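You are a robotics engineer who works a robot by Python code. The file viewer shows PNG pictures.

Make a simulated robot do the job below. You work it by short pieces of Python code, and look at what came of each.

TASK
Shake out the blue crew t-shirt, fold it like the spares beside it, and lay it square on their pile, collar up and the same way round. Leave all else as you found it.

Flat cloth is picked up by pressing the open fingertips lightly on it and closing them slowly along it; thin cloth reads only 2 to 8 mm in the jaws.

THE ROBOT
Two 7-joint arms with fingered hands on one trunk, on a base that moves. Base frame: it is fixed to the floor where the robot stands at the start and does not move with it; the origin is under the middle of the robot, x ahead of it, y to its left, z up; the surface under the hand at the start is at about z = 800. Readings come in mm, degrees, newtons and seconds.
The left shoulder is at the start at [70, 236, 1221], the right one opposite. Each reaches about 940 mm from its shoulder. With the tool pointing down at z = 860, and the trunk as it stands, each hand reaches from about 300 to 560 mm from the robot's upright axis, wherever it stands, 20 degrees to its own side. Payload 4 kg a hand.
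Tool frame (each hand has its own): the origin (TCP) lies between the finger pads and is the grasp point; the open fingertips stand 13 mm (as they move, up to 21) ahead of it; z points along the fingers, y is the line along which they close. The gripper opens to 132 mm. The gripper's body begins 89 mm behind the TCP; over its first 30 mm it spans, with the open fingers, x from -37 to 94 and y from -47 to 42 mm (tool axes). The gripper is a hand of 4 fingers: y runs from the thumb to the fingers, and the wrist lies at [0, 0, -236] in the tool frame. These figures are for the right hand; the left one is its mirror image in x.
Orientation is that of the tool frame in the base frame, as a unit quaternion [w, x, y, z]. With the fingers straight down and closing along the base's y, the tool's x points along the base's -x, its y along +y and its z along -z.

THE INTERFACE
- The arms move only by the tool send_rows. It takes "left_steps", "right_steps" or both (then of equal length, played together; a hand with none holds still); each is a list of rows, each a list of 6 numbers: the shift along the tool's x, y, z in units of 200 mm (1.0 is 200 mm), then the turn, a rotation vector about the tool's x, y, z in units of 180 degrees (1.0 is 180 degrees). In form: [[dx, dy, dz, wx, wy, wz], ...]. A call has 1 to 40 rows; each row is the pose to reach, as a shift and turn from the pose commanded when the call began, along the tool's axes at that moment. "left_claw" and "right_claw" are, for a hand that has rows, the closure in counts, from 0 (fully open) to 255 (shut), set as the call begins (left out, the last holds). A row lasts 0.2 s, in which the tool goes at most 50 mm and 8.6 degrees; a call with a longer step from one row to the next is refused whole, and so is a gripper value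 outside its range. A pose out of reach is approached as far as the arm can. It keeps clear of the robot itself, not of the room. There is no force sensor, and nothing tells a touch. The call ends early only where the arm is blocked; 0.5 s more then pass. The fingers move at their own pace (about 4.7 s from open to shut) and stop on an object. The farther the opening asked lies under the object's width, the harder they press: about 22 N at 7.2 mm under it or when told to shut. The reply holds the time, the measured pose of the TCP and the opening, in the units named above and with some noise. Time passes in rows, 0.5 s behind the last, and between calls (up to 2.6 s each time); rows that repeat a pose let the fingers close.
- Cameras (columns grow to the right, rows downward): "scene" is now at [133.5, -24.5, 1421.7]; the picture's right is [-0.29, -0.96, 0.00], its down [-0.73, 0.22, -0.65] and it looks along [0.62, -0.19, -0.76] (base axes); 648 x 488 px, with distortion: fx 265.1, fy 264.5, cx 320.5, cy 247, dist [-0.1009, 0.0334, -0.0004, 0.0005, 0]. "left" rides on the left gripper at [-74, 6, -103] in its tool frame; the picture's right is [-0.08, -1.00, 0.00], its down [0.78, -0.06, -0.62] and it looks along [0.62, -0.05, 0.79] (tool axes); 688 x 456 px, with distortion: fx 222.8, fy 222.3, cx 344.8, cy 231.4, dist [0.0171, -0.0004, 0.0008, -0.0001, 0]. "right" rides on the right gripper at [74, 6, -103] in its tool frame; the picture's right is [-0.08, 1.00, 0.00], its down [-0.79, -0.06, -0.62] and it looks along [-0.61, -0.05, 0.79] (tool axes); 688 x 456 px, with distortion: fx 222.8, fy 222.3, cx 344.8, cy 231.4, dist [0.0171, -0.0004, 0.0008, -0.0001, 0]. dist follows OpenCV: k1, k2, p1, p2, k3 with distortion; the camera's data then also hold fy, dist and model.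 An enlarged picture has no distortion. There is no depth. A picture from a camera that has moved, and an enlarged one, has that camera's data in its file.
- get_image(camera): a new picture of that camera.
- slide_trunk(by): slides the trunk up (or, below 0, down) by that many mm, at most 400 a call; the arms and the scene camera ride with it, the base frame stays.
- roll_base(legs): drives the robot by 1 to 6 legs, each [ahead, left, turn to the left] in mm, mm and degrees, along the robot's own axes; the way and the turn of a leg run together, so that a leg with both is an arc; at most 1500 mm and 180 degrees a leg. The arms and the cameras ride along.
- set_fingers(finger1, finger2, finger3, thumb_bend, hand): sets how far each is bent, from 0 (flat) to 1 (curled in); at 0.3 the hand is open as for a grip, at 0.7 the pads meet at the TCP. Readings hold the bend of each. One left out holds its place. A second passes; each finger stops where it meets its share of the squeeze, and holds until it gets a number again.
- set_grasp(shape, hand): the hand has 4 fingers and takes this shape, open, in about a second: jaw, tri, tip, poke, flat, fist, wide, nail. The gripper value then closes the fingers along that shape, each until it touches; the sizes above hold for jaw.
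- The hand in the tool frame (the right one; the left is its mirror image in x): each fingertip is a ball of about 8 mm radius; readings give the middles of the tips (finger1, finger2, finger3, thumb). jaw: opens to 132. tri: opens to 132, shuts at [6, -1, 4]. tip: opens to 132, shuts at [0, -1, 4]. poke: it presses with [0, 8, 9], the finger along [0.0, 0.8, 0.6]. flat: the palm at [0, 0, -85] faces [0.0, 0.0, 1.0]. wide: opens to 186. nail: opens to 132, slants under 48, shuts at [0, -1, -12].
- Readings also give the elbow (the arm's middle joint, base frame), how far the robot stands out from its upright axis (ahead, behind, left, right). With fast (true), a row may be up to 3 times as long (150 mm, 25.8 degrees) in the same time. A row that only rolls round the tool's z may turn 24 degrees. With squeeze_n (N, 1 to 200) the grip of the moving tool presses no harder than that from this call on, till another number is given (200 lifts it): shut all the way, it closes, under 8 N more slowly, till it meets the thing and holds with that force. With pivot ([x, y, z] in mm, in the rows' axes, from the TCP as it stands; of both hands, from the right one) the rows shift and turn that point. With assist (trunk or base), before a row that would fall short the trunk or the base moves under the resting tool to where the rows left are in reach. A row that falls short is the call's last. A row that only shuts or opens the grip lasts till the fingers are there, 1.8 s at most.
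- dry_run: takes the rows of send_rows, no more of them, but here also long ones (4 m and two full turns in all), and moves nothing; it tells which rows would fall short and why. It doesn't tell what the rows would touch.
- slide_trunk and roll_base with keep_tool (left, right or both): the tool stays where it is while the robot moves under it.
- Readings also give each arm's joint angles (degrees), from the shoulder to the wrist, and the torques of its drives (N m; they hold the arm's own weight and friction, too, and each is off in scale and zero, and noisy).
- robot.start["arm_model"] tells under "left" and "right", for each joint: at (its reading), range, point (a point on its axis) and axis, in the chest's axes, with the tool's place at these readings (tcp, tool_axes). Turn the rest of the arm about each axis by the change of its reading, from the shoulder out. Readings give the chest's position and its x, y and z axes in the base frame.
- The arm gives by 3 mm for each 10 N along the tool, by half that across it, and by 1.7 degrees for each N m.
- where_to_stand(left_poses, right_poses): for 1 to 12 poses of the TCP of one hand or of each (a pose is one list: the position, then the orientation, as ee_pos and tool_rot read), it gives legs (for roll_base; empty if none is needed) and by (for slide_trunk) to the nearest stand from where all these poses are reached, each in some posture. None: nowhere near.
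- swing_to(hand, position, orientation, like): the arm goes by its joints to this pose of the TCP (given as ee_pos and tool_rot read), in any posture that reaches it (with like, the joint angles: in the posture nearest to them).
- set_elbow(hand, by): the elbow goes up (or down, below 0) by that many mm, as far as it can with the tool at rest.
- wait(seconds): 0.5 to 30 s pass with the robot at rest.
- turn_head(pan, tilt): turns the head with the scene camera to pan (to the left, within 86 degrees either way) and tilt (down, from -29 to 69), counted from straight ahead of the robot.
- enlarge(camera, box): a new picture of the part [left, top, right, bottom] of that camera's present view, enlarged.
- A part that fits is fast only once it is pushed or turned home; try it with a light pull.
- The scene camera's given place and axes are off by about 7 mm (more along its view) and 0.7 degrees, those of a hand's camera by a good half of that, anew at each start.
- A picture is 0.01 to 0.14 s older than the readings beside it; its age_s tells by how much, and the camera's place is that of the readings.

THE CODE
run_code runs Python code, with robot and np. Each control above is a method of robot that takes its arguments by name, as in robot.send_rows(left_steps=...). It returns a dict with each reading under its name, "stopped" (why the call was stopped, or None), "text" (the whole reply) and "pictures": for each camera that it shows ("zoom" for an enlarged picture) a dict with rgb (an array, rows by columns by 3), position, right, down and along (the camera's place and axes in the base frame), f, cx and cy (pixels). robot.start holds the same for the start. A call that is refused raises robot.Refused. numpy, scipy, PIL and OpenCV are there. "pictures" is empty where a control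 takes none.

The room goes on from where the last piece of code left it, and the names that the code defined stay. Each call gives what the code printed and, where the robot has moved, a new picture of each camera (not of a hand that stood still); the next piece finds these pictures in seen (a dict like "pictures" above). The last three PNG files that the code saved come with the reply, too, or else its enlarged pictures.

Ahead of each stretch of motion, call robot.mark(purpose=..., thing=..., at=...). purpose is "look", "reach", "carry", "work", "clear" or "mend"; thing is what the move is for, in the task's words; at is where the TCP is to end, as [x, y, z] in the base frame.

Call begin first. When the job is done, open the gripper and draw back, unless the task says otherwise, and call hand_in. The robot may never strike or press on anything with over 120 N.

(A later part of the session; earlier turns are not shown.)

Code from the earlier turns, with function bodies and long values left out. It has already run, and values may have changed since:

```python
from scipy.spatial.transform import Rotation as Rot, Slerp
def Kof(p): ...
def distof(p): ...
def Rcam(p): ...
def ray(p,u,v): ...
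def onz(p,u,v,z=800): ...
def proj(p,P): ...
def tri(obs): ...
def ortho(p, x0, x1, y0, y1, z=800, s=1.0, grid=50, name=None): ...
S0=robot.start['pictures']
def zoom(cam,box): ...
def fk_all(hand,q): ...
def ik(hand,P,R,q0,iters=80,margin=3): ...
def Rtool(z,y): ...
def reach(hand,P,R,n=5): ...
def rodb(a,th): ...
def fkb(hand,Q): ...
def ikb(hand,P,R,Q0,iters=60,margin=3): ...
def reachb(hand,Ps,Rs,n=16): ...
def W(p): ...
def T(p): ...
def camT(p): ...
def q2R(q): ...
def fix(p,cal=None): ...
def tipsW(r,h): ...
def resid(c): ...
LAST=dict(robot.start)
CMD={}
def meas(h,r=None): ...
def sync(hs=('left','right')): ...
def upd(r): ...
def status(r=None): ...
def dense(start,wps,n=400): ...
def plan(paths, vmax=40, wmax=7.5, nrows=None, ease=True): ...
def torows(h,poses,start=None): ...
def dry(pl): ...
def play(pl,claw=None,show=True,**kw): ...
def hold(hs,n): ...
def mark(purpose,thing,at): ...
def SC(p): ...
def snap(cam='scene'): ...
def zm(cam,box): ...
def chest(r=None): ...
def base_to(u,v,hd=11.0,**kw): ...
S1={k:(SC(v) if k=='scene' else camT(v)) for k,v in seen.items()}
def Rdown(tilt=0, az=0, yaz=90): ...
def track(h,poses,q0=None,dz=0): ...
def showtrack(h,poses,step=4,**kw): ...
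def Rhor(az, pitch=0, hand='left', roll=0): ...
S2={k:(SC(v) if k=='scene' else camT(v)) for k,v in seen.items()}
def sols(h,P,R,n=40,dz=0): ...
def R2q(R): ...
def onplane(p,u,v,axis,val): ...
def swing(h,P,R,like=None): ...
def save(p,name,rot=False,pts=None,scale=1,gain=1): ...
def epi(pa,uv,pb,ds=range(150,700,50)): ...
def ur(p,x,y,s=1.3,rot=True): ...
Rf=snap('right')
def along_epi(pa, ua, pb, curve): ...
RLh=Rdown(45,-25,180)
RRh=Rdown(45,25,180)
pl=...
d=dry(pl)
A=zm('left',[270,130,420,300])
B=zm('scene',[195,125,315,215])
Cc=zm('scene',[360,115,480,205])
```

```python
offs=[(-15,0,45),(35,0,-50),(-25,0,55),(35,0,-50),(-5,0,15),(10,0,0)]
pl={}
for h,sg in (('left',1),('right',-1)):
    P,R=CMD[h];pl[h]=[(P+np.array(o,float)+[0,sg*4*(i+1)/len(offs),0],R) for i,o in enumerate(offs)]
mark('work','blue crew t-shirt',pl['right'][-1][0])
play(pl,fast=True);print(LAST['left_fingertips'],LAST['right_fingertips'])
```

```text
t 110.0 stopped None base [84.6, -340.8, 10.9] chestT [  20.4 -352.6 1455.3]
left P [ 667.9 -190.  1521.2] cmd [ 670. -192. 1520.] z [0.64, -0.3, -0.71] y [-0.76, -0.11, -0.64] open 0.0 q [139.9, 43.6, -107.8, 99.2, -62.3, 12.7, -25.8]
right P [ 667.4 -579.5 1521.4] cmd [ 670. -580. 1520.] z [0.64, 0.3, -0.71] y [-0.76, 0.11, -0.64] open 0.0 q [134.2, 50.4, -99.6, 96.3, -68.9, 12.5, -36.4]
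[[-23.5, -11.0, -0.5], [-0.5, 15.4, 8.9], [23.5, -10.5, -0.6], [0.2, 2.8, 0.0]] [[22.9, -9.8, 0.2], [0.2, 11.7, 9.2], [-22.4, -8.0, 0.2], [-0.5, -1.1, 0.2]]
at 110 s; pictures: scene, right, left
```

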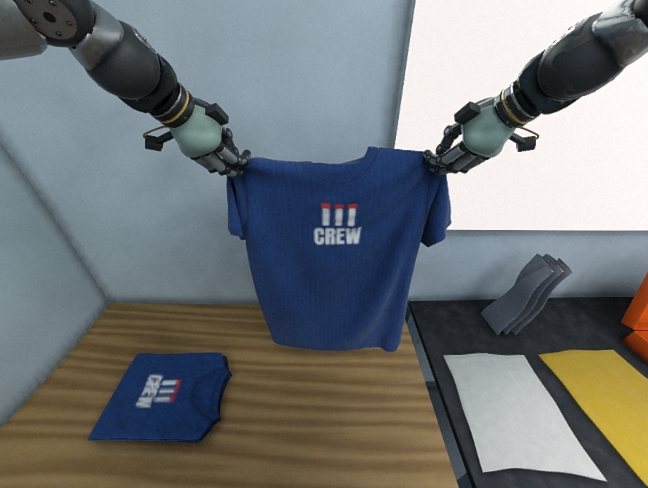

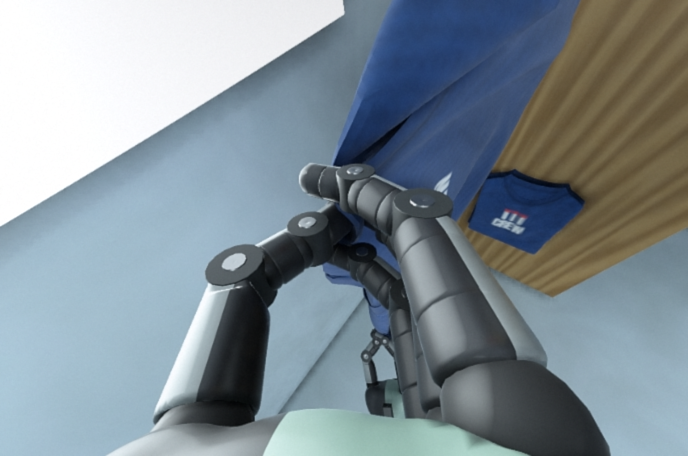

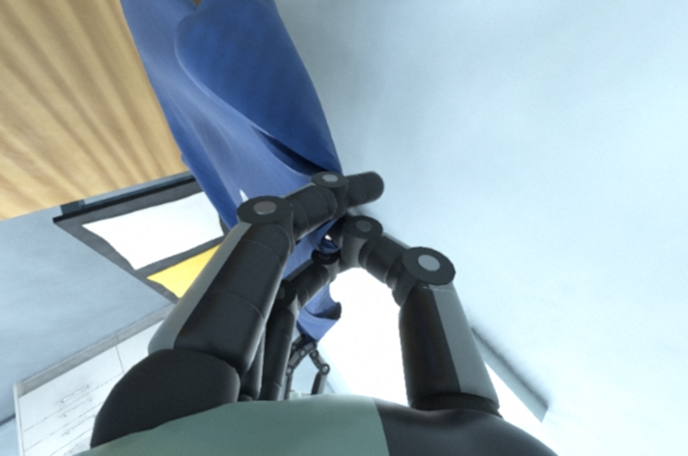

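```python
A=zm('scene',[215,135,465,365]);save(A,'a.png',gain=1.4)
S=snap('scene')
for uv in ((278,346),(335,351),(397,350)): print(onplane(S,*uv,0,668))
def pairp(u,z,tilt,half=194,vc=-386,inw=12):
    out={}
    for h,sg in (('left',1),('right',-1)):
        R=Rot.from_rotvec([0,-np.radians(tilt),0]).as_matrix()@Rot.from_rotvec([-sg*np.radians(inw),0,0]).as_matrix()@Rdown(0,0,180)
        out[h]=(np.array([u,vc+sg*half,z],float),R)
    return out
def pairs(lst): return {h:[w[h] for w in lst] for h in ('left','right')}
print(pairp(600,1500,42,inw=17)['left'][1].round(2).tolist(),CMD['left'][1].round(2).tolist())
pl=plan(pairs([pairp(800,1490,55),pairp(885,1425,62),pairp(780,1340,55),pairp(560,1115,40),pairp(330,880,22),pairp(280,826,15)]))
print(len(pl['left']));showtrack('right',pl['right'],step=4);showtrack('left',pl['left'],step=4);d=dry(pl)
```

```text
[ 668.  -221.   912.4]
[ 668.  -409.4  882.3]
[ 668.  -620.4  881.4]
[[-0.2, -0.74, 0.64], [-0.96, 0.0, -0.29], [0.22, -0.67, -0.71]] [[-0.11, -0.76, 0.64], [-0.95, -0.11, -0.3], [0.3, -0.64, -0.71]]
29
0 [ 685.4 -580.  1519.3] [ 132.7   48.9 -100.6   93.5  -66.8   10.9  -38.6] err 0.0 0.0 elbow [ 272.7 -830.4 1622.2]
4 [ 833.6 -580.  1474. ] [ 120.3   39.5 -106.8   77.8  -44.9   -3.3  -54.3] err 0.0 0.0 elbow [ 336.6 -787.4 1592.4]
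8 [ 826.  -580.  1371.5] [ 112.    44.2 -109.5   86.5  -35.4  -12.1  -55.2] err 0.0 0.0 elbow [ 337.8 -810.5 1546.8]
12 [ 700.5 -580.  1263.1] [ 109.3   56.7 -113.   111.4  -38.   -22.6  -48.8] err 0.0 0.0 elbow [ 290.3 -863.7 1515.1]
16 [ 590.6 -580.  1146.8] [ 101.    63.9 -119.7  124.9  -32.8  -32.3  -50.1] err 0.0 0.0 elbow [ 260.3 -889.  1474.2]
20 [ 478.8 -580.  1032.6] [  87.7   67.2 -128.3  130.1  -18.5  -40.2  -60.2] err 0.0 0.0 elbow [ 239.8 -899.5 1429.8]
24 [ 366.9 -580.   918.6] [  70.1   63.4 -136.6  125.7    3.2  -42.6  -73.6] err 0.0 0.0 elbow [ 239.8 -889.9 1374.6]
28 [ 280. -580.  826.] [  57.9   55.1 -139.3  115.4    7.5  -39.   -70. ] err 0.2 0.0 elbow [ 253.5 -862.2 1321.1]
28 [ 280. -580.  826.] [  57.9   55.1 -139.3  115.4    7.5  -39.   -70. ] err 0.2 0.0 elbow [ 253.5 -862.2 1321.1]
max err 0.20392559198023028 0.008415308696186249
0 [ 685.4 -192.  1519.3] [ 138.3   41.6 -108.7   96.3  -60.5   11.2  -27.8] err 0.0 0.0 elbow [ 283.2   90.5 1657.3]
4 [ 833.6 -192.  1474. ] [ 125.4   32.  -115.6   79.6  -41.6   -3.9  -43.4] err 0.0 0.0 elbow [ 349.6   41.6 1623.8]
8 [ 826.  -192.  1371.5] [ 117.8   35.7 -118.6   87.8  -33.3  -14.2  -43.9] err 0.0 0.0 elbow [ 360.4   61.7 1581.2]
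12 [ 700.5 -192.  1263.1] [ 116.2   45.3 -122.   112.4  -36.8  -26.1  -35.9] err 0.0 0.0 elbow [ 333.6  109.7 1556.6]
16 [ 590.6 -192.  1146.8] [ 107.9   49.2 -128.   125.8  -33.2  -37.7  -34.1] err 0.0 0.0 elbow [ 329.9  128.2 1512.6]
20 [ 478.8 -192.  1032.6] [  93.9   49.9 -135.6  130.8  -20.6  -48.3  -41.8] err 0.0 0.0 elbow [ 331.6  133.1 1449.3]
24 [ 366.9 -192.   918.6] [  75.5   46.2 -143.9  126.3    3.2  -52.7  -57.8] err 0.0 0.0 elbow [ 329.2  119.5 1367.3]
28 [ 280. -192.  826.] [  60.9   41.2 -143.5  115.9    5.9  -48.   -56.8] err 0.2 0.0 elbow [ 316.5   96.4 1300.1]
28 [ 280. -192.  826.] [  60.9   41.2 -143.5  115.9    5.9  -48.   -56.8] err 0.2 0.0 elbow [ 316.5   96.4 1300.1]
max err 0.2516283314595607 0.02013368215988457
every row is in reach
left fingertips at the last pose, as now bent (base frame): [[320.0, -110.0, 824.0], [301.0, -139.0, 813.0], [326.0, -155.0, 833.0], [311.0, -135.0, 824.0]]
right fingertips at the last pose, as now bent (base frame): [[400.0, -538.0, 825.0], [376.0, -518.0, 815.0], [387.0, -495.0, 833.0], [386.0, -518.0, 827.0]]
at 113 s; pictures: scene, a.png
```

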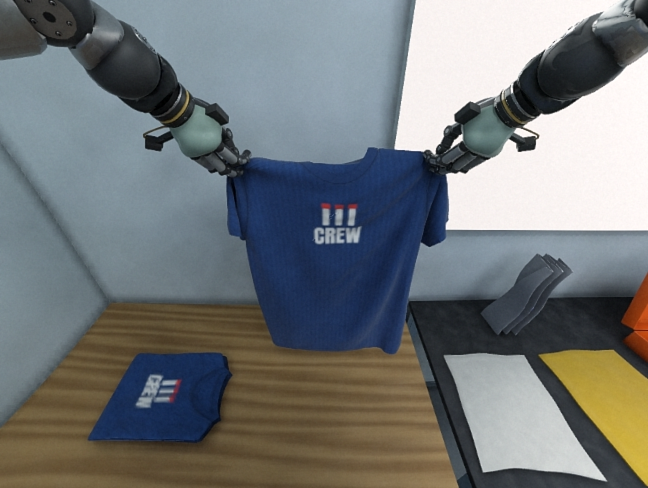

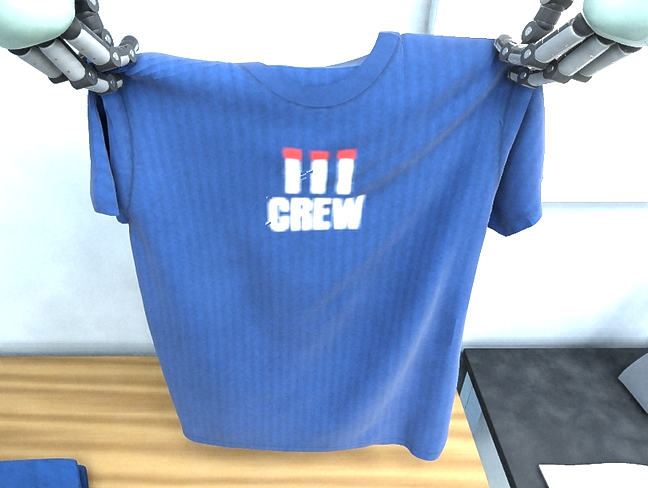

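```python
pl=plan(pairs([pairp(800,1502,55),pairp(892,1448,62),pairp(862,1400,60),pairp(690,1240,48)]),vmax=35)
mark('work','blue crew t-shirt',[690,-580,1240])
play(pl)
A=zm('scene',[215,225,465,410]);save(A,'a.png',gain=1.4)
```

```text
t 117.9 stopped None base [84.6, -340.8, 10.9] chestT [  21.7 -352.6 1454.9]
left P [ 690.  -192.  1240.4] cmd [ 690. -192. 1240.] z [0.73, -0.21, -0.65] y [-0.67, 0.0, -0.75] open 0.0 q [115.2, 46.0, -123.3, 114.4, -35.9, -27.2, -35.7]
right P [ 689.7 -580.1 1240.3] cmd [ 690. -580. 1240.] z [0.72, 0.21, -0.66] y [-0.67, -0.0, -0.74] open 0.0 q [108.3, 57.3, -113.8, 113.2, -38.3, -23.5, -48.2]
at 118 s; pictures: scene, right, left, a.png
```

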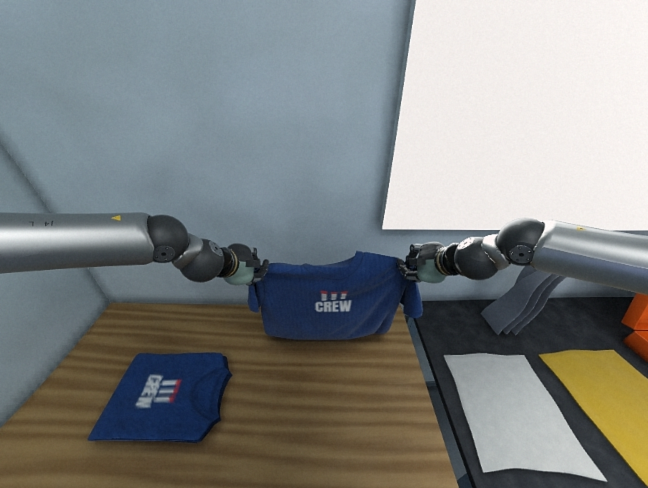

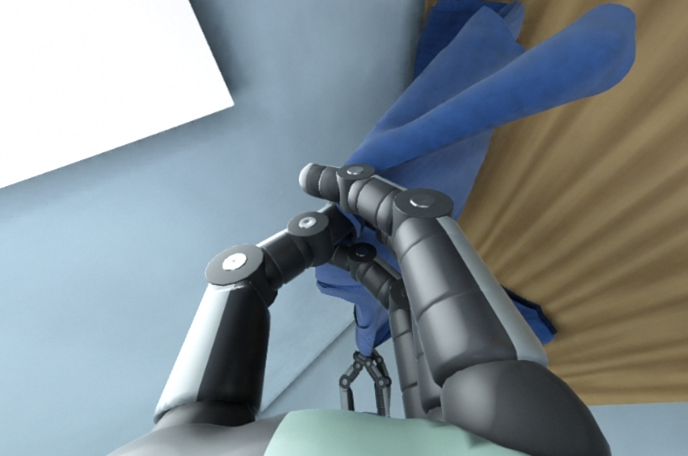

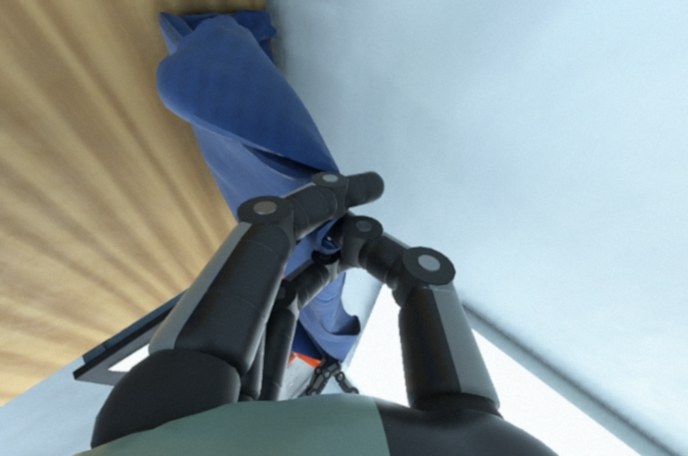

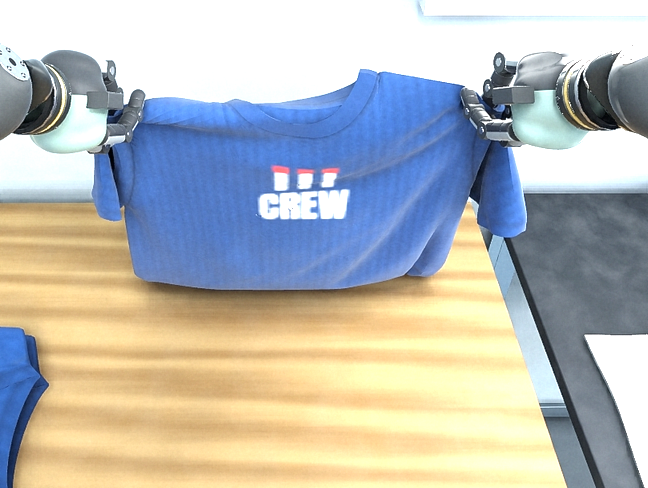

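```python
A=zm('left',[130,0,330,130]);B=zm('right',[390,0,590,130]);save(A,'a.png',gain=1.4);save(B,'b.png',gain=1.4)
upd(robot.turn_head(pan=0,tilt=60));
```

```text
at 121 s; pictures: scene, a.png, b.png
```

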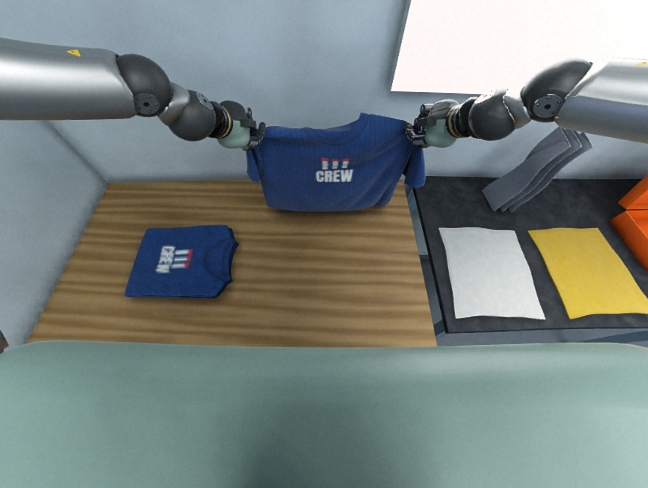

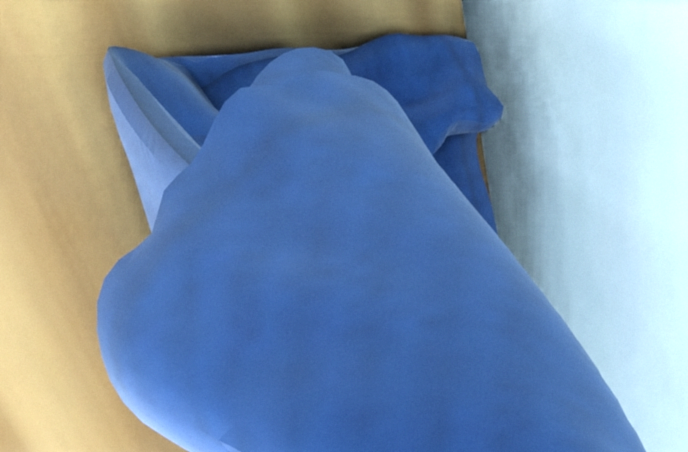

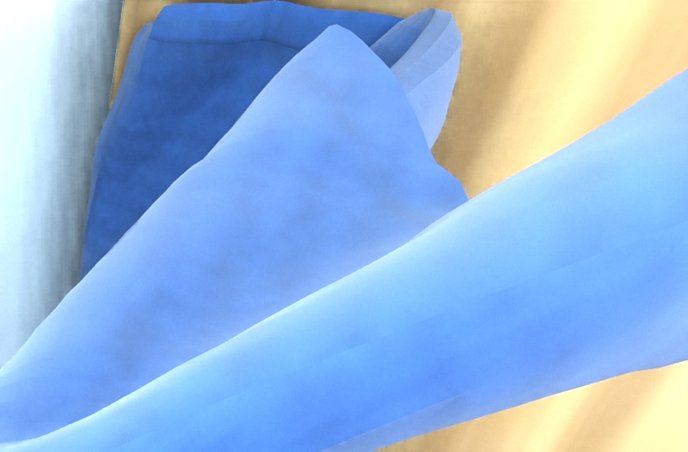

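```python
pl=plan(pairs([pairp(520,1085,36),pairp(365,940,25)]),vmax=35)
mark('work','blue crew t-shirt',[365,-580,940])
play(pl)
A=zm('scene',[215,165,465,350]);save(A,'a.png',gain=1.4)
```

```text
t 124.5 stopped None base [84.6, -340.8, 10.9] chestT [  19.4 -352.7 1455.5]
left P [ 365.8 -192.2  940.3] cmd [ 365. -192.  940.] z [0.42, -0.21, -0.88] y [-0.9, -0.0, -0.43] open 0.0 q [60.6, 58.2, -122.4, 130.2, -4.9, -54.5, -68.0]
right P [ 364.1 -581.8  941.8] cmd [ 365. -580.  940.] z [0.41, 0.21, -0.89] y [-0.91, -0.0, -0.42] open 0.0 q [63.0, 69.9, -124.4, 130.1, -3.9, -43.9, -75.8]
at 125 s; pictures: scene, right, left, a.png
```

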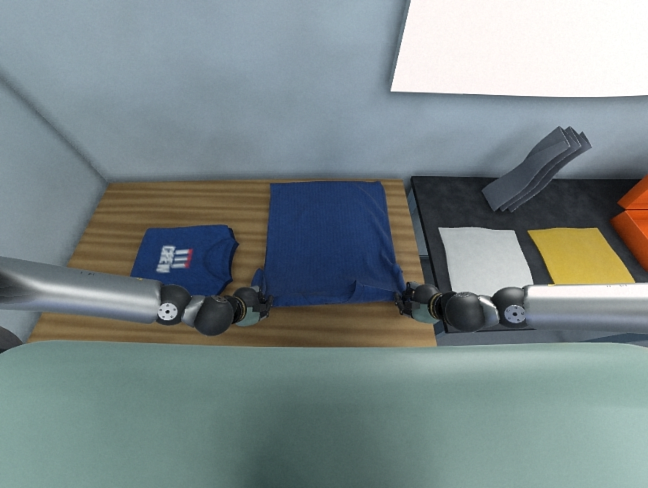

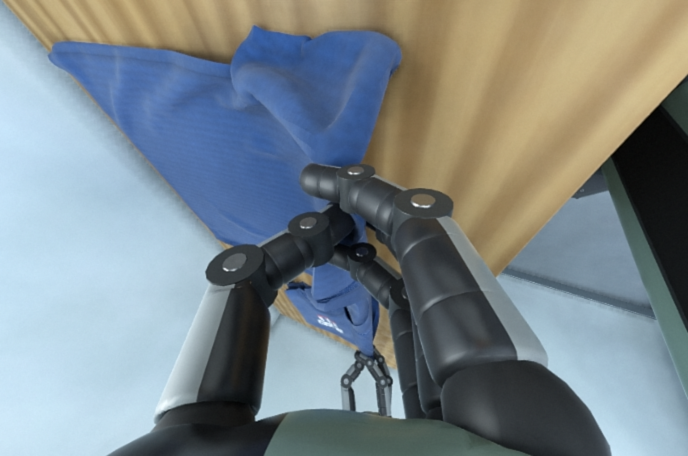

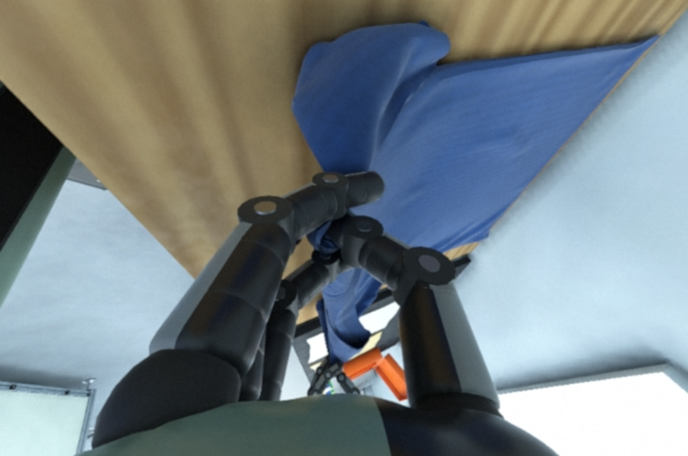

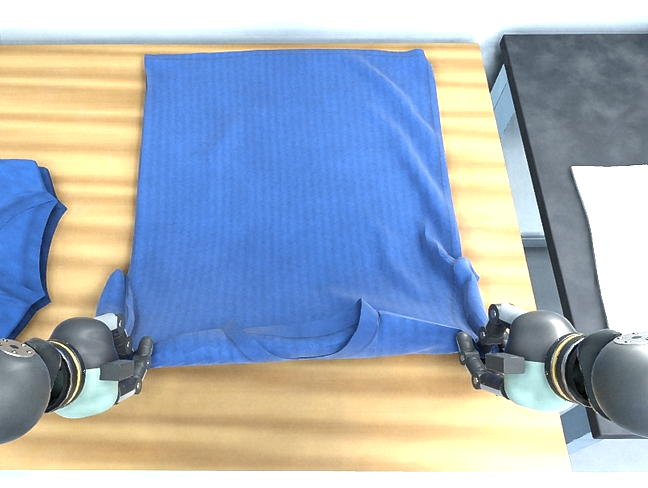

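```python
print('hem',onz(A,146,55,803),onz(A,424,50,803),onz(A,300,49,803))
pl=plan(pairs([pairp(300,868,24,half=196),pairp(275,828,24,half=196,inw=8)]),vmax=25)
showtrack('left',pl['left'],step=4);d=dry(pl)
if 'every row is in reach' in d['text']:
    mark('work','blue crew t-shirt',[275,-582,828]);play(pl)
    A=zm('scene',[215,165,465,350]);save(A,'a.png',gain=1.4,scale=1.3)
```

```text
hem [ 916.6 -151.1  803. ] [ 927.  -620.1  803. ] [ 929.6 -410.1  803. ]
0 [ 358.8 -191.7  934.4] [  59.9   57.7 -122.8  129.5   -4.5  -54.3  -68.2] err 0.1 0.0 elbow [ 260.8  161.3 1336.9]
4 [ 301.3 -190.   869.8] [  49.1   52.6 -131.1  122.2   22.6  -52.8  -86.3] err 0.0 0.0 elbow [ 249.5  143.5 1289.8]
7 [ 275. -190.  828.] [  42.9   45.9 -132.9  115.4   31.8  -56.7  -89.7] err 0.1 0.0 elbow [ 249.1  115.2 1251.9]
max err 0.1378928657256365 0.013513742941697193
every row is in reach
left fingertips at the last pose, as now bent (base frame): [[314.0, -109.0, 830.0], [298.0, -137.0, 812.0], [320.0, -155.0, 835.0], [305.0, -134.0, 826.0]]
right fingertips at the last pose, as now bent (base frame): [[395.0, -542.0, 830.0], [373.0, -521.0, 816.0], [382.0, -498.0, 835.0], [381.0, -521.0, 829.0]]
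t 128.0 stopped None base [84.6, -340.8, 10.9] chestT [  18.1 -352.7 1454.7]
left P [ 276.  -190.2  828. ] cmd [ 275. -190.  828.] z [0.4, -0.15, -0.9] y [-0.91, 0.0, -0.41] open 0.0 q [34.1, 49.8, -122.1, 115.7, 31.5, -54.5, -97.9]
right P [ 274.1 -584.7  828.8] cmd [ 275. -582.  828.] z [0.4, 0.14, -0.91] y [-0.91, -0.0, -0.4] open 0.0 q [36.9, 59.4, -124.3, 116.2, 27.7, -45.7, -96.2]
at 128 s; pictures: scene, right, left, a.png
```

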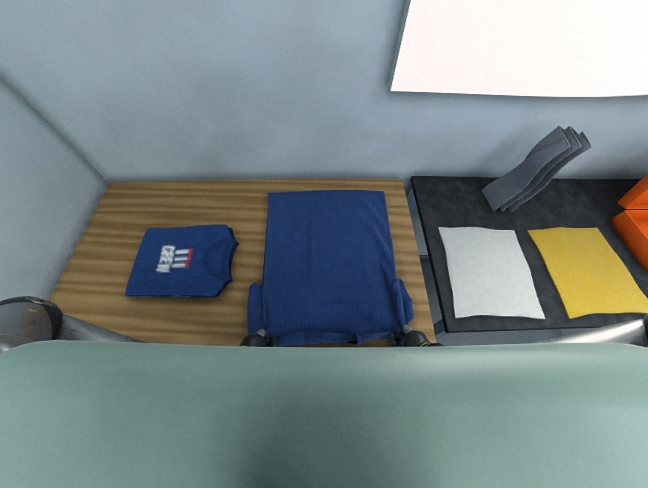

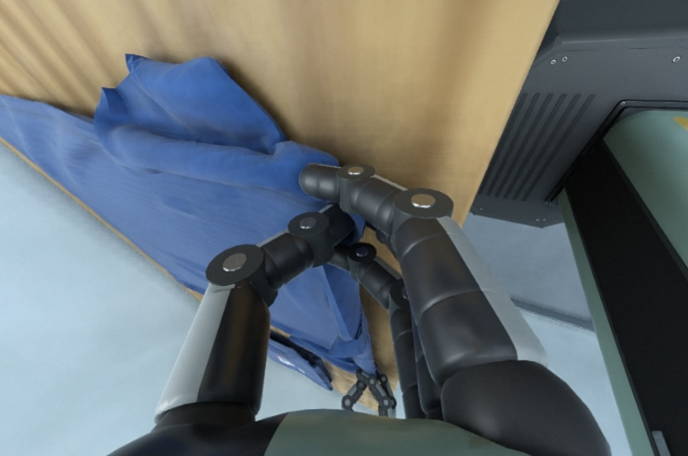

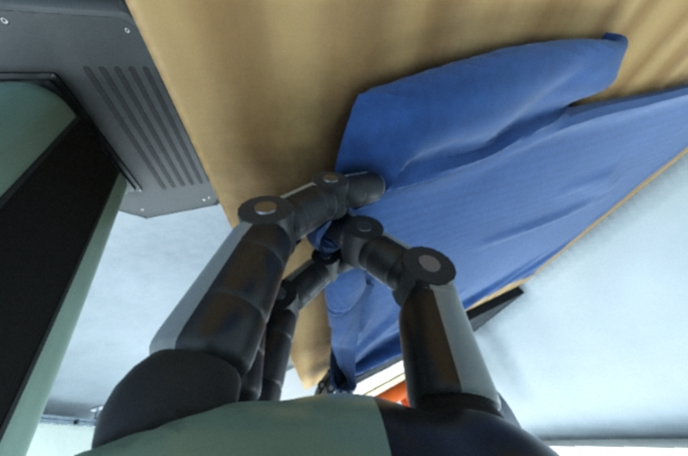

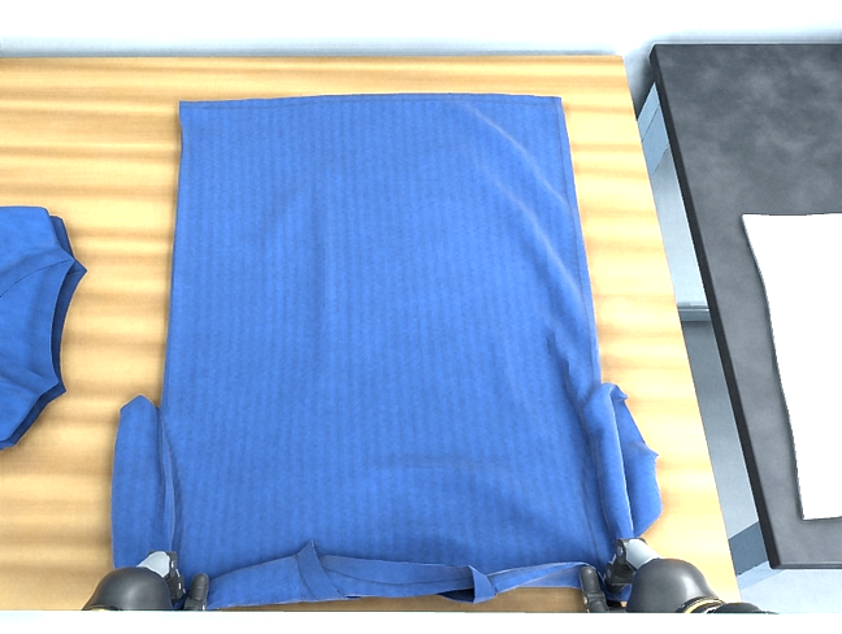

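```python
pl=plan(pairs([pairp(273,831,22,half=192,inw=8),pairp(250,829,14,half=184,inw=8),pairp(232,836,8,half=184,inw=8),pairp(235,900,3,half=195,inw=10)]),vmax=18)
pl={h:[pairp(275,831,24,half=194,inw=8)[h]]*4+pl[h] for h in pl}
showtrack('left',pl['left'],step=4);d=dry(pl)
if 'every row is in reach' in d['text']:
    mark('clear','blue crew t-shirt',[235,-581,900]);play(pl,claw={'left':185,'right':185})
    A=zm('scene',[215,165,465,350]);save(A,'a.png',gain=1.4,scale=1.3)
```

```text
0 [ 275. -192.  831.] [  34.2   49.6 -121.6  116.1   30.5  -55.7  -97.2] err 0.1 0.0 elbow [ 212.3  129.5 1243. ]
4 [ 272.4 -194.6  831. ] [  34.5   50.4 -118.9  116.9   22.   -56.3  -91.5] err 0.0 0.0 elbow [ 213.1  132.3 1246.8]
8 [ 232.2 -200.   853.9] [  33.6   53.4 -100.9  122.5  -30.3  -53.4  -54.8] err 0.0 0.0 elbow [ 211.8  142.5 1258.8]
11 [ 235. -191.  900.] [ 38.2  56.8 -96.6 129.6 -46.6 -49.1 -41.3] err 0.0 0.0 elbow [ 219.2  155.5 1282.8]
max err 0.11863461341840231 0.02591170454231585
every row is in reach
left fingertips at the last pose, as now bent (base frame): [[275.0, -118.0, 897.0], [254.0, -147.0, 889.0], [282.0, -162.0, 905.0], [266.0, -143.0, 899.0]]
right fingertips at the last pose, as now bent (base frame): [[355.0, -548.0, 897.0], [329.0, -528.0, 891.0], [344.0, -504.0, 905.0], [342.0, -527.0, 901.0]]
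t 131.7 stopped None base [84.6, -340.8, 10.9] chestT [  18.6 -352.7 1454.7]
left P [ 237.1 -191.2  898.7] cmd [ 235. -191.  900.] z [0.06, -0.18, -0.98] y [-1.0, -0.0, -0.06] open 29.7 q [37.4, 57.3, -96.4, 129.8, -45.0, -49.7, -43.1]
right P [ 234.3 -583.5  900.8] cmd [ 235. -581.  900.] z [0.05, 0.17, -0.98] y [-1.0, -0.0, -0.05] open 37.4 q [50.1, 68.1, -112.2, 130.5, -33.2, -41.5, -53.7]
at 132 s; pictures: scene, right, left, a.png
```

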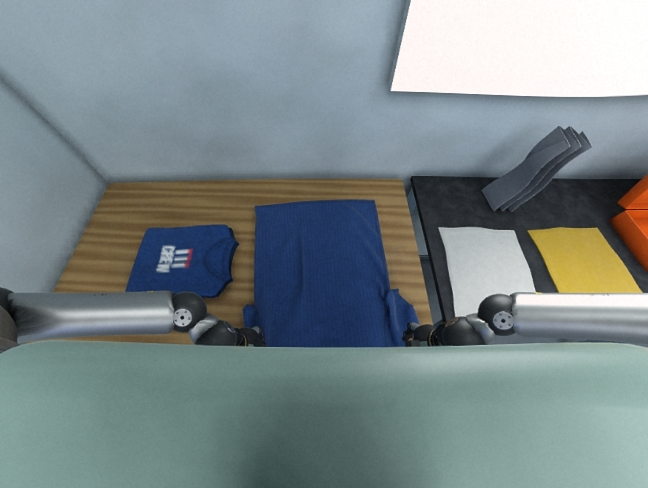

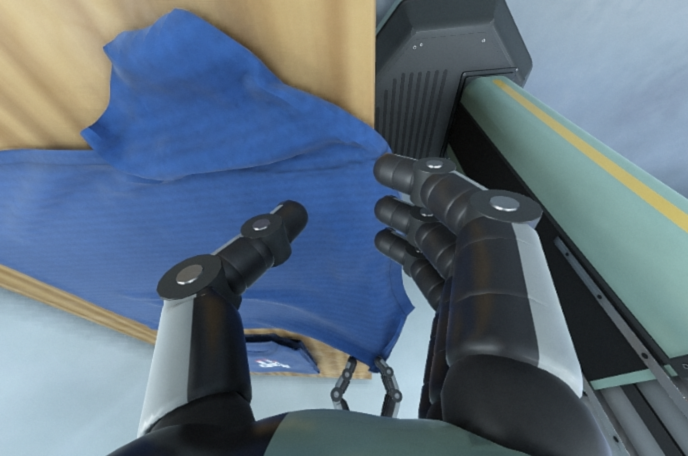

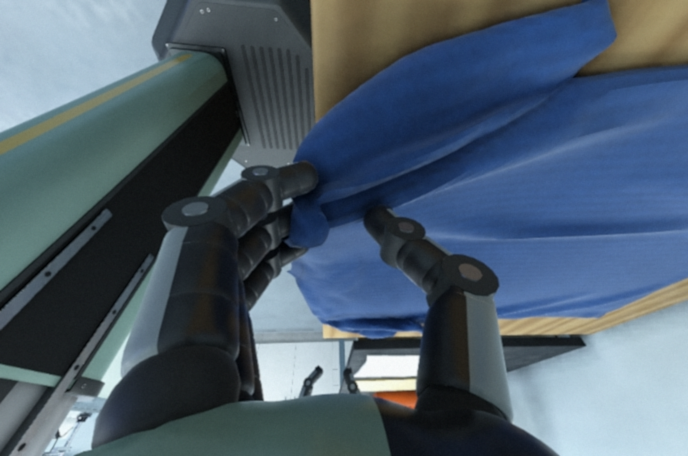

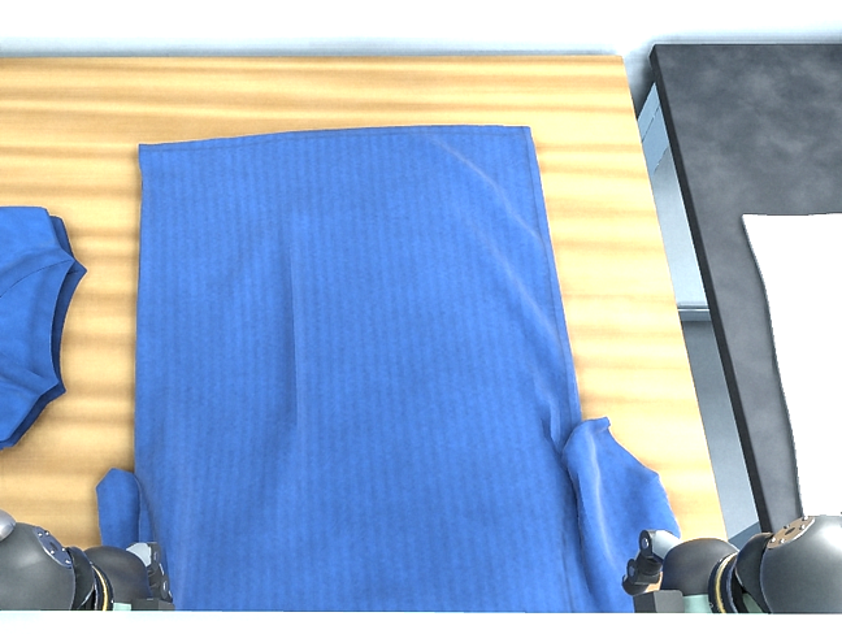

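```python
print(LAST['left_fingertips'],LAST['left_bend'],LAST['right_fingertips'])
B=zm('left',[220,140,400,320]);save(B,'b.png',gain=1.6)
Cc=zm('right',[310,280,440,410]);save(Cc,'c.png',gain=1.4)
ortho(A,150,960,-760,-20,z=803,s=1.0,name='o.png');
```

```text
[[-22.7, 21.5, 5.0], [0.1, 25.5, 5.6], [22.3, 26.8, 5.4], [-0.4, -21.4, 3.5]] [0.61, 0.59, 0.58, 0.63] [[22.6, 26.7, 5.2], [0.0, 26.0, 5.2], [-23.4, 26.0, 4.8], [-0.3, -28.6, 3.0]]
at 132 s; pictures: b.png, c.png, o.png
```

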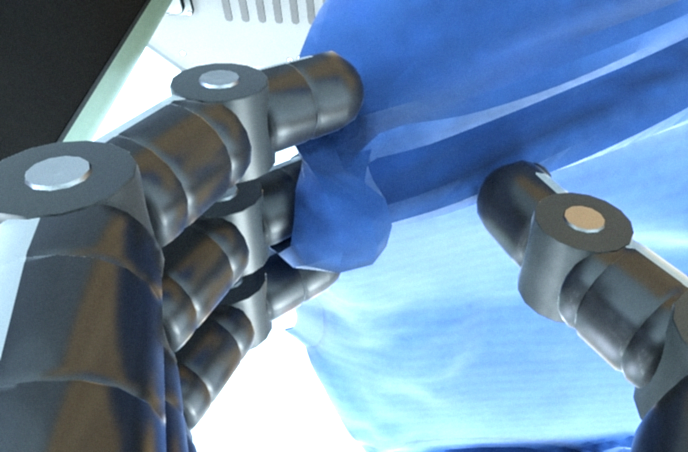

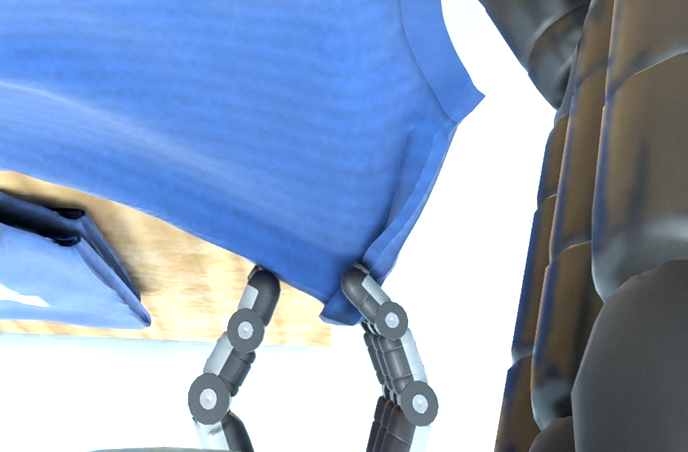

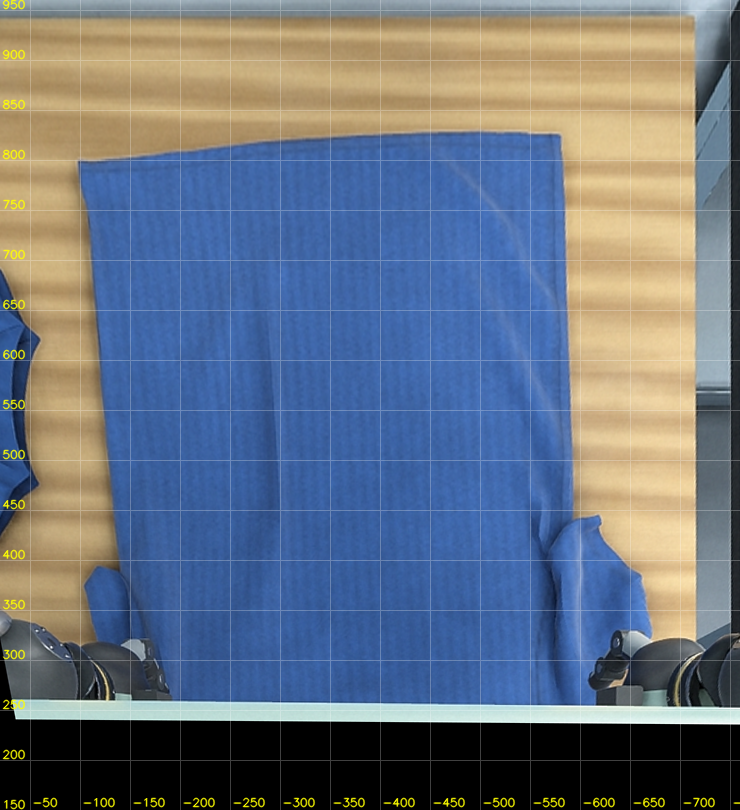

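```python
mark('mend','blue crew t-shirt',CMD['left'][0])
upd(robot.set_fingers(hand='left',finger1=0.70,finger2=0.42,finger3=0.70,thumb_bend=0.45))
print(LAST['left_fingertips'],LAST['left_bend']);status()
```

```text
[[-23.1, 9.1, 4.7], [0.5, 54.5, 6.1], [23.0, 9.1, 6.1], [0.1, -50.9, 3.4]] [0.7, 0.42, 0.69, 0.46]
t 133.2 stopped None base [84.6, -340.8, 10.9] chestT [  18.6 -352.6 1454.7]
left P [ 236.9 -191.1  898.8] cmd [ 235. -191.  900.] z [0.06, -0.18, -0.98] y [-1.0, -0.0, -0.06] open 48.4 q [37.4, 57.3, -96.4, 129.8, -45.0, -49.7, -43.0]
right P [ 234.3 -583.4  900.9] cmd [ 235. -581.  900.] z [0.05, 0.17, -0.98] y [-1.0, -0.0, -0.05] open 37.4 q [50.1, 68.1, -112.2, 130.5, -33.2, -41.5, -53.7]
at 133 s; pictures: scene, left
```

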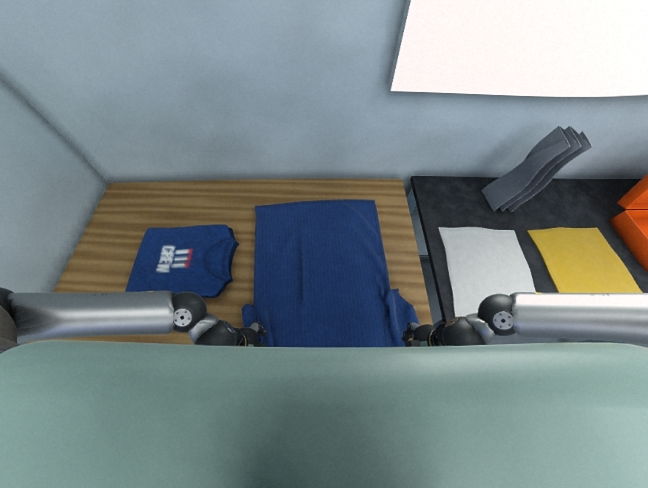

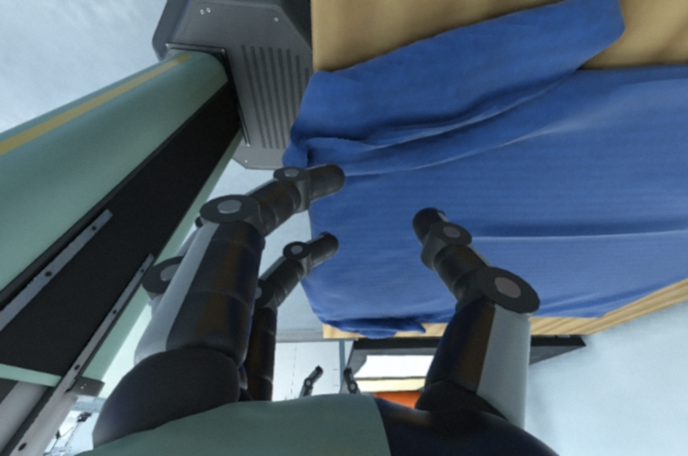

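```python
for xy in ((10,340),(60,335),(110,315),(150,290)):
    print(xy,[onplane(Rf,687-xy[0],455-xy[1],1,v).round() for v in (-500,-420,-353)])
Lc=camT(seen['left'])
print('column front',[onplane(Lc,222,70,2,z).round() for z in (200,300)],[onplane(Lc,130,400,1,v).round() for v in (-353,-420)])
for dz in (0,-60,-120):
    for tilt in (0,10,20,30):
        xs=np.arange(680,901,15);res=[]
        for y in (-40,-140,-240):
            Ps=np.array([[x,y,812-1221-dz] for x in xs],float)
            ok,_=reachb('right',Ps,np.tile(Rdown(tilt,0,90),(len(Ps),1,1)),10)
            res.append(int(xs[ok.any(1)].max()) if ok.any() else 0)
        print(dz,tilt,res)
```

```text
(10, 340) [array([ 430., -500., 1102.]), array([ 305., -420., 1154.]), array([ 200., -353., 1197.])]
(60, 335) [array([ 443., -500., 1102.]), array([ 336., -420., 1153.]), array([ 246., -353., 1197.])]
(110, 315) [array([ 453., -500., 1107.]), array([ 359., -420., 1165.]), array([ 280., -353., 1214.])]
(150, 290) [array([ 460., -500., 1115.]), array([ 375., -420., 1184.]), array([ 303., -353., 1242.])]
column front [array([ -76., -297.,  200.]), array([ -37., -272.,  300.])] [array([  63., -353.,  958.]), array([  20., -420.,  950.])]
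0 0 [710, 740, 755]
0 10 [755, 785, 785]
0 20 [800, 815, 830]
0 30 [830, 845, 860]
-60 0 [740, 755, 755]
-60 10 [770, 800, 800]
-60 20 [815, 830, 845]
-60 30 [845, 860, 875]
-120 0 [740, 770, 770]
-120 10 [785, 800, 815]
-120 20 [815, 845, 845]
-120 30 [860, 875, 890]
at 133 s; pictures: none, as the robot has not moved
```

```python
mark('reach','blue crew t-shirt sleeves',[125,-605,900])
base_to(-90,-375)
A=zm('scene',[215,150,455,350]);save(A,'a.png',gain=1.4,scale=1.3)
ortho(A,80,900,-760,-20,z=803,s=1.1,name='o.png');
```

```text
t 135.1 stopped None base [-19.3, -388.8, 10.7] chestT [ -91.7 -377.3 1454.5]
left P [ 127.  -215.3  899.1] cmd [ 127.  -215.3  899.1] z [0.06, -0.18, -0.98] y [-1.0, -0.0, -0.06] open 48.4 q [37.4, 57.3, -96.4, 129.7, -45.1, -49.6, -43.0]
right P [ 125.2 -607.6  901.2] cmd [ 125.2 -607.6  901.2] z [0.05, 0.17, -0.98] y [-1.0, -0.0, -0.05] open 37.4 q [50.1, 68.2, -112.2, 130.5, -33.0, -41.2, -53.9]
at 135 s; pictures: scene, right, left, a.png, o.png
```

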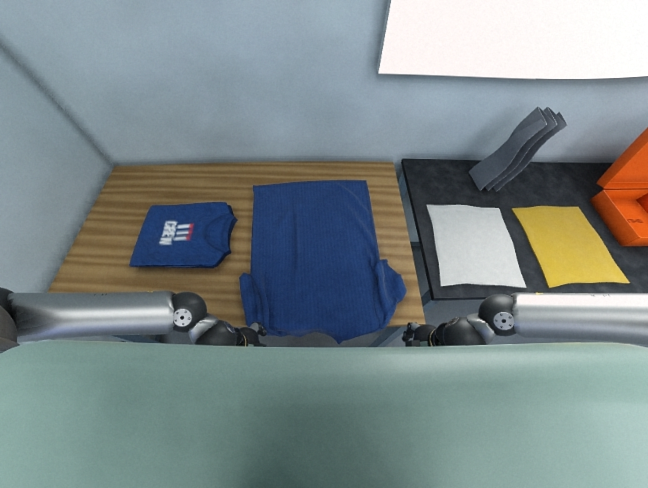

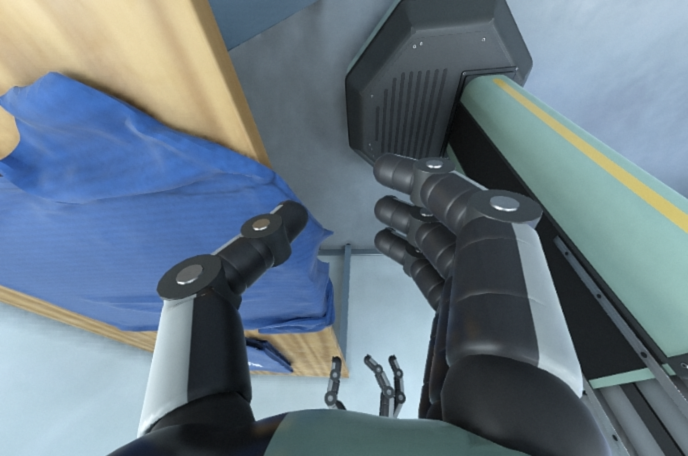

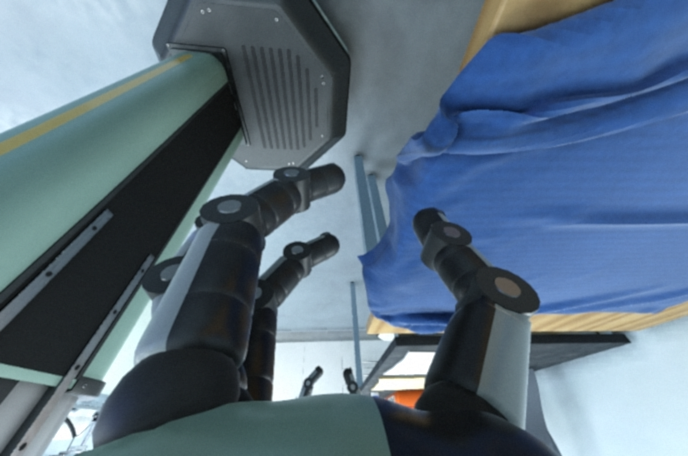

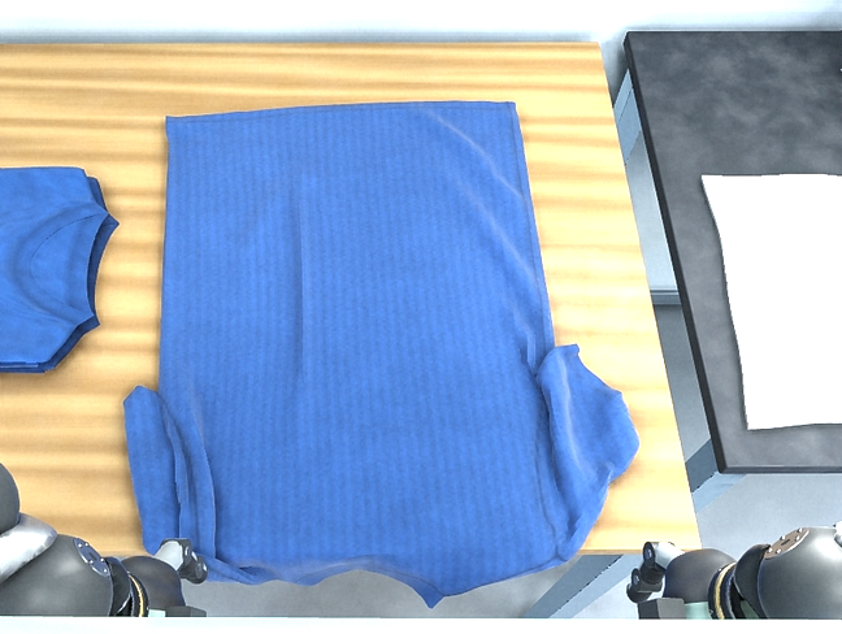

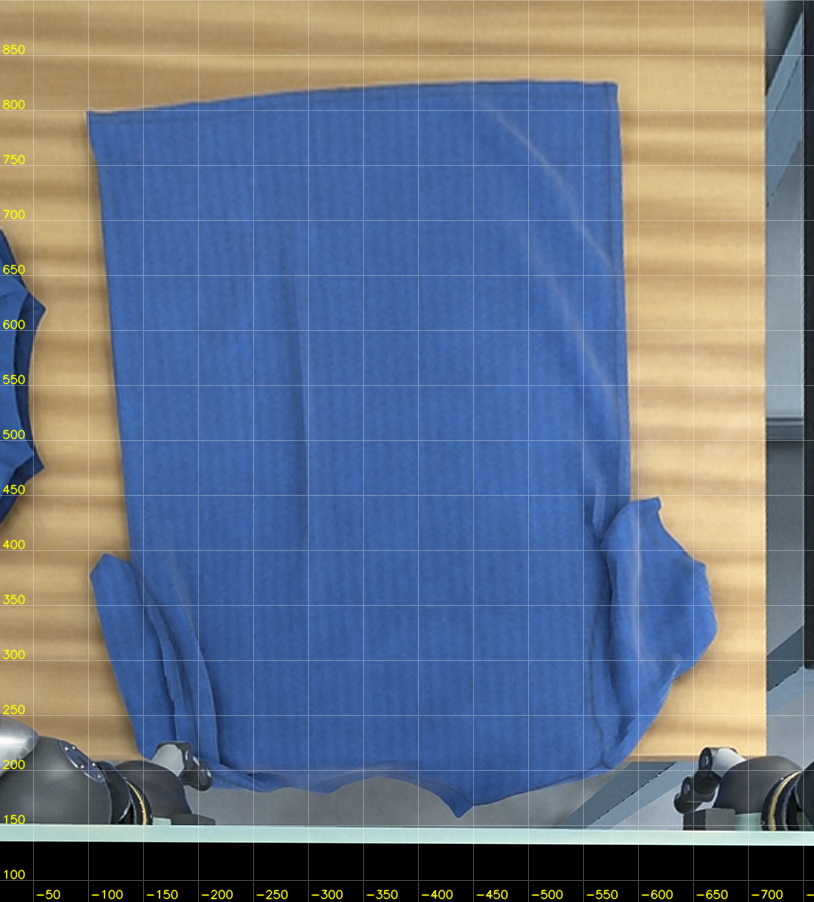

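```python
SL=zm('scene',[225,262,295,342]);SR=zm('scene',[355,252,425,337]);LL=zm('left',[400,0,688,190])
save(SL,'a.png',gain=1.5,scale=1.2);save(SR,'b.png',gain=1.5,scale=1.2);save(LL,'c.png',gain=1.3)
```

```text
at 135 s; pictures: a.png, b.png, c.png
```

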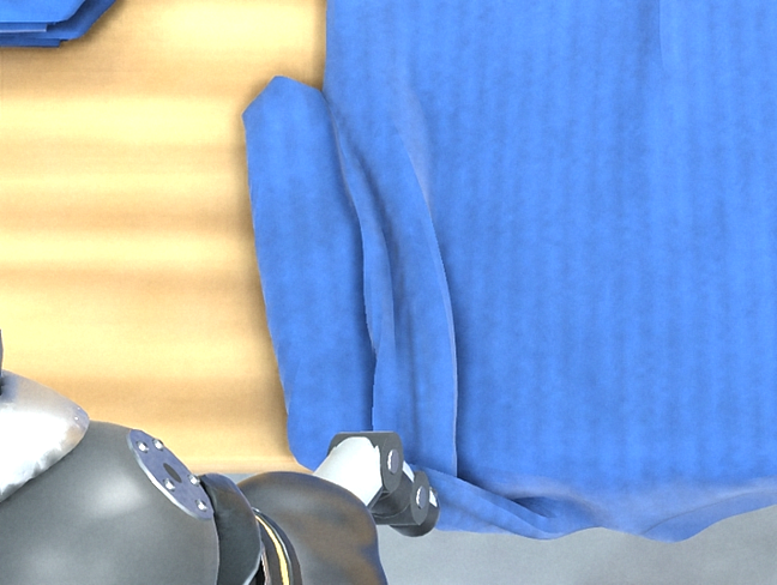

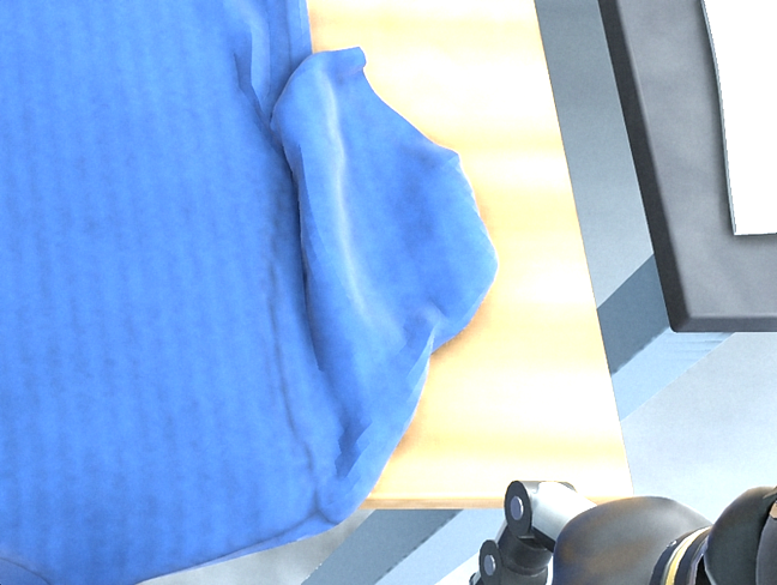

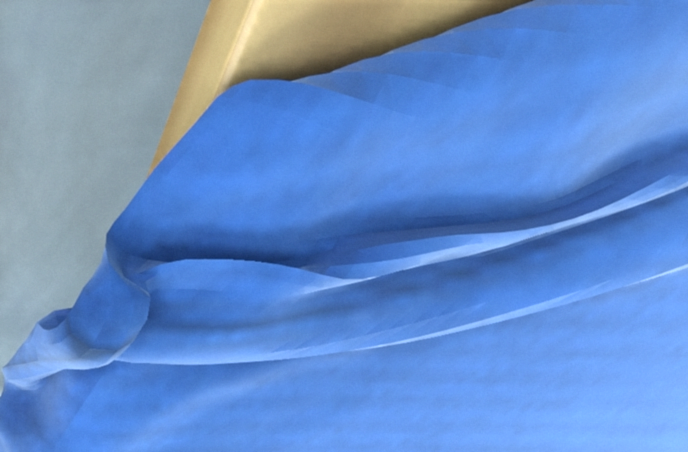

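```python
def pose(P,R): return [float(x) for x in W(P)]+R2q(R)
D0=Rdown(0,0,90)
def wts(L,Rr):
    r=robot.where_to_stand(left_poses=[pose(*a) for a in L],right_poses=[pose(*a) for a in Rr]);print(r['text']);return r
print('left side, left far')
wts([([765,-118,812],D0),([761,-195,880],D0),([757,-275,825],D0)],[([285,-140,812],D0),([292,-235,930],D0),([300,-370,830],D0)])
print('right side, left far')
wts([([788,-565,812],D0),([784,-480,880],D0),([780,-410,825],D0)],[([300,-645,812],D0),([292,-505,930],D0),([285,-380,830],D0)])
print('right side, right far')
wts([([300,-645,812],D0),([292,-505,930],D0),([285,-380,830],D0)],[([788,-565,812],D0),([784,-480,880],D0),([780,-410,825],D0)]);
print('base outline',[onz(camT(seen['right']),*uv,250).round() for uv in ((347,73),(350,148),(402,0),(375,163))],[onz(camT(seen['left']),*uv,250).round() for uv in ((350,55),(346,132),(305,167),(240,167),(312,0))])
```

```text
left side, left far
legs: [[300.0, 75.0, 0.0], [0.0, 0.0, -15.0]]
by: 0.0
right side, left far
legs: [[150.0, 150.0, 0.0], [0.0, 0.0, -60.0]]
by: -400.0
right side, right far
legs: None
by: None
base outline [array([ 151., -533.,  250.]), array([ 154., -315.,  250.]), array([  17., -661.,  250.]), array([  66., -252.,  250.])] [array([ 173., -252.,  250.]), array([ 179., -454.,  250.]), array([  37., -593.,  250.]), array([-199., -605.,  250.]), array([  78., -161.,  250.])]
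at 135 s; pictures: scene
```

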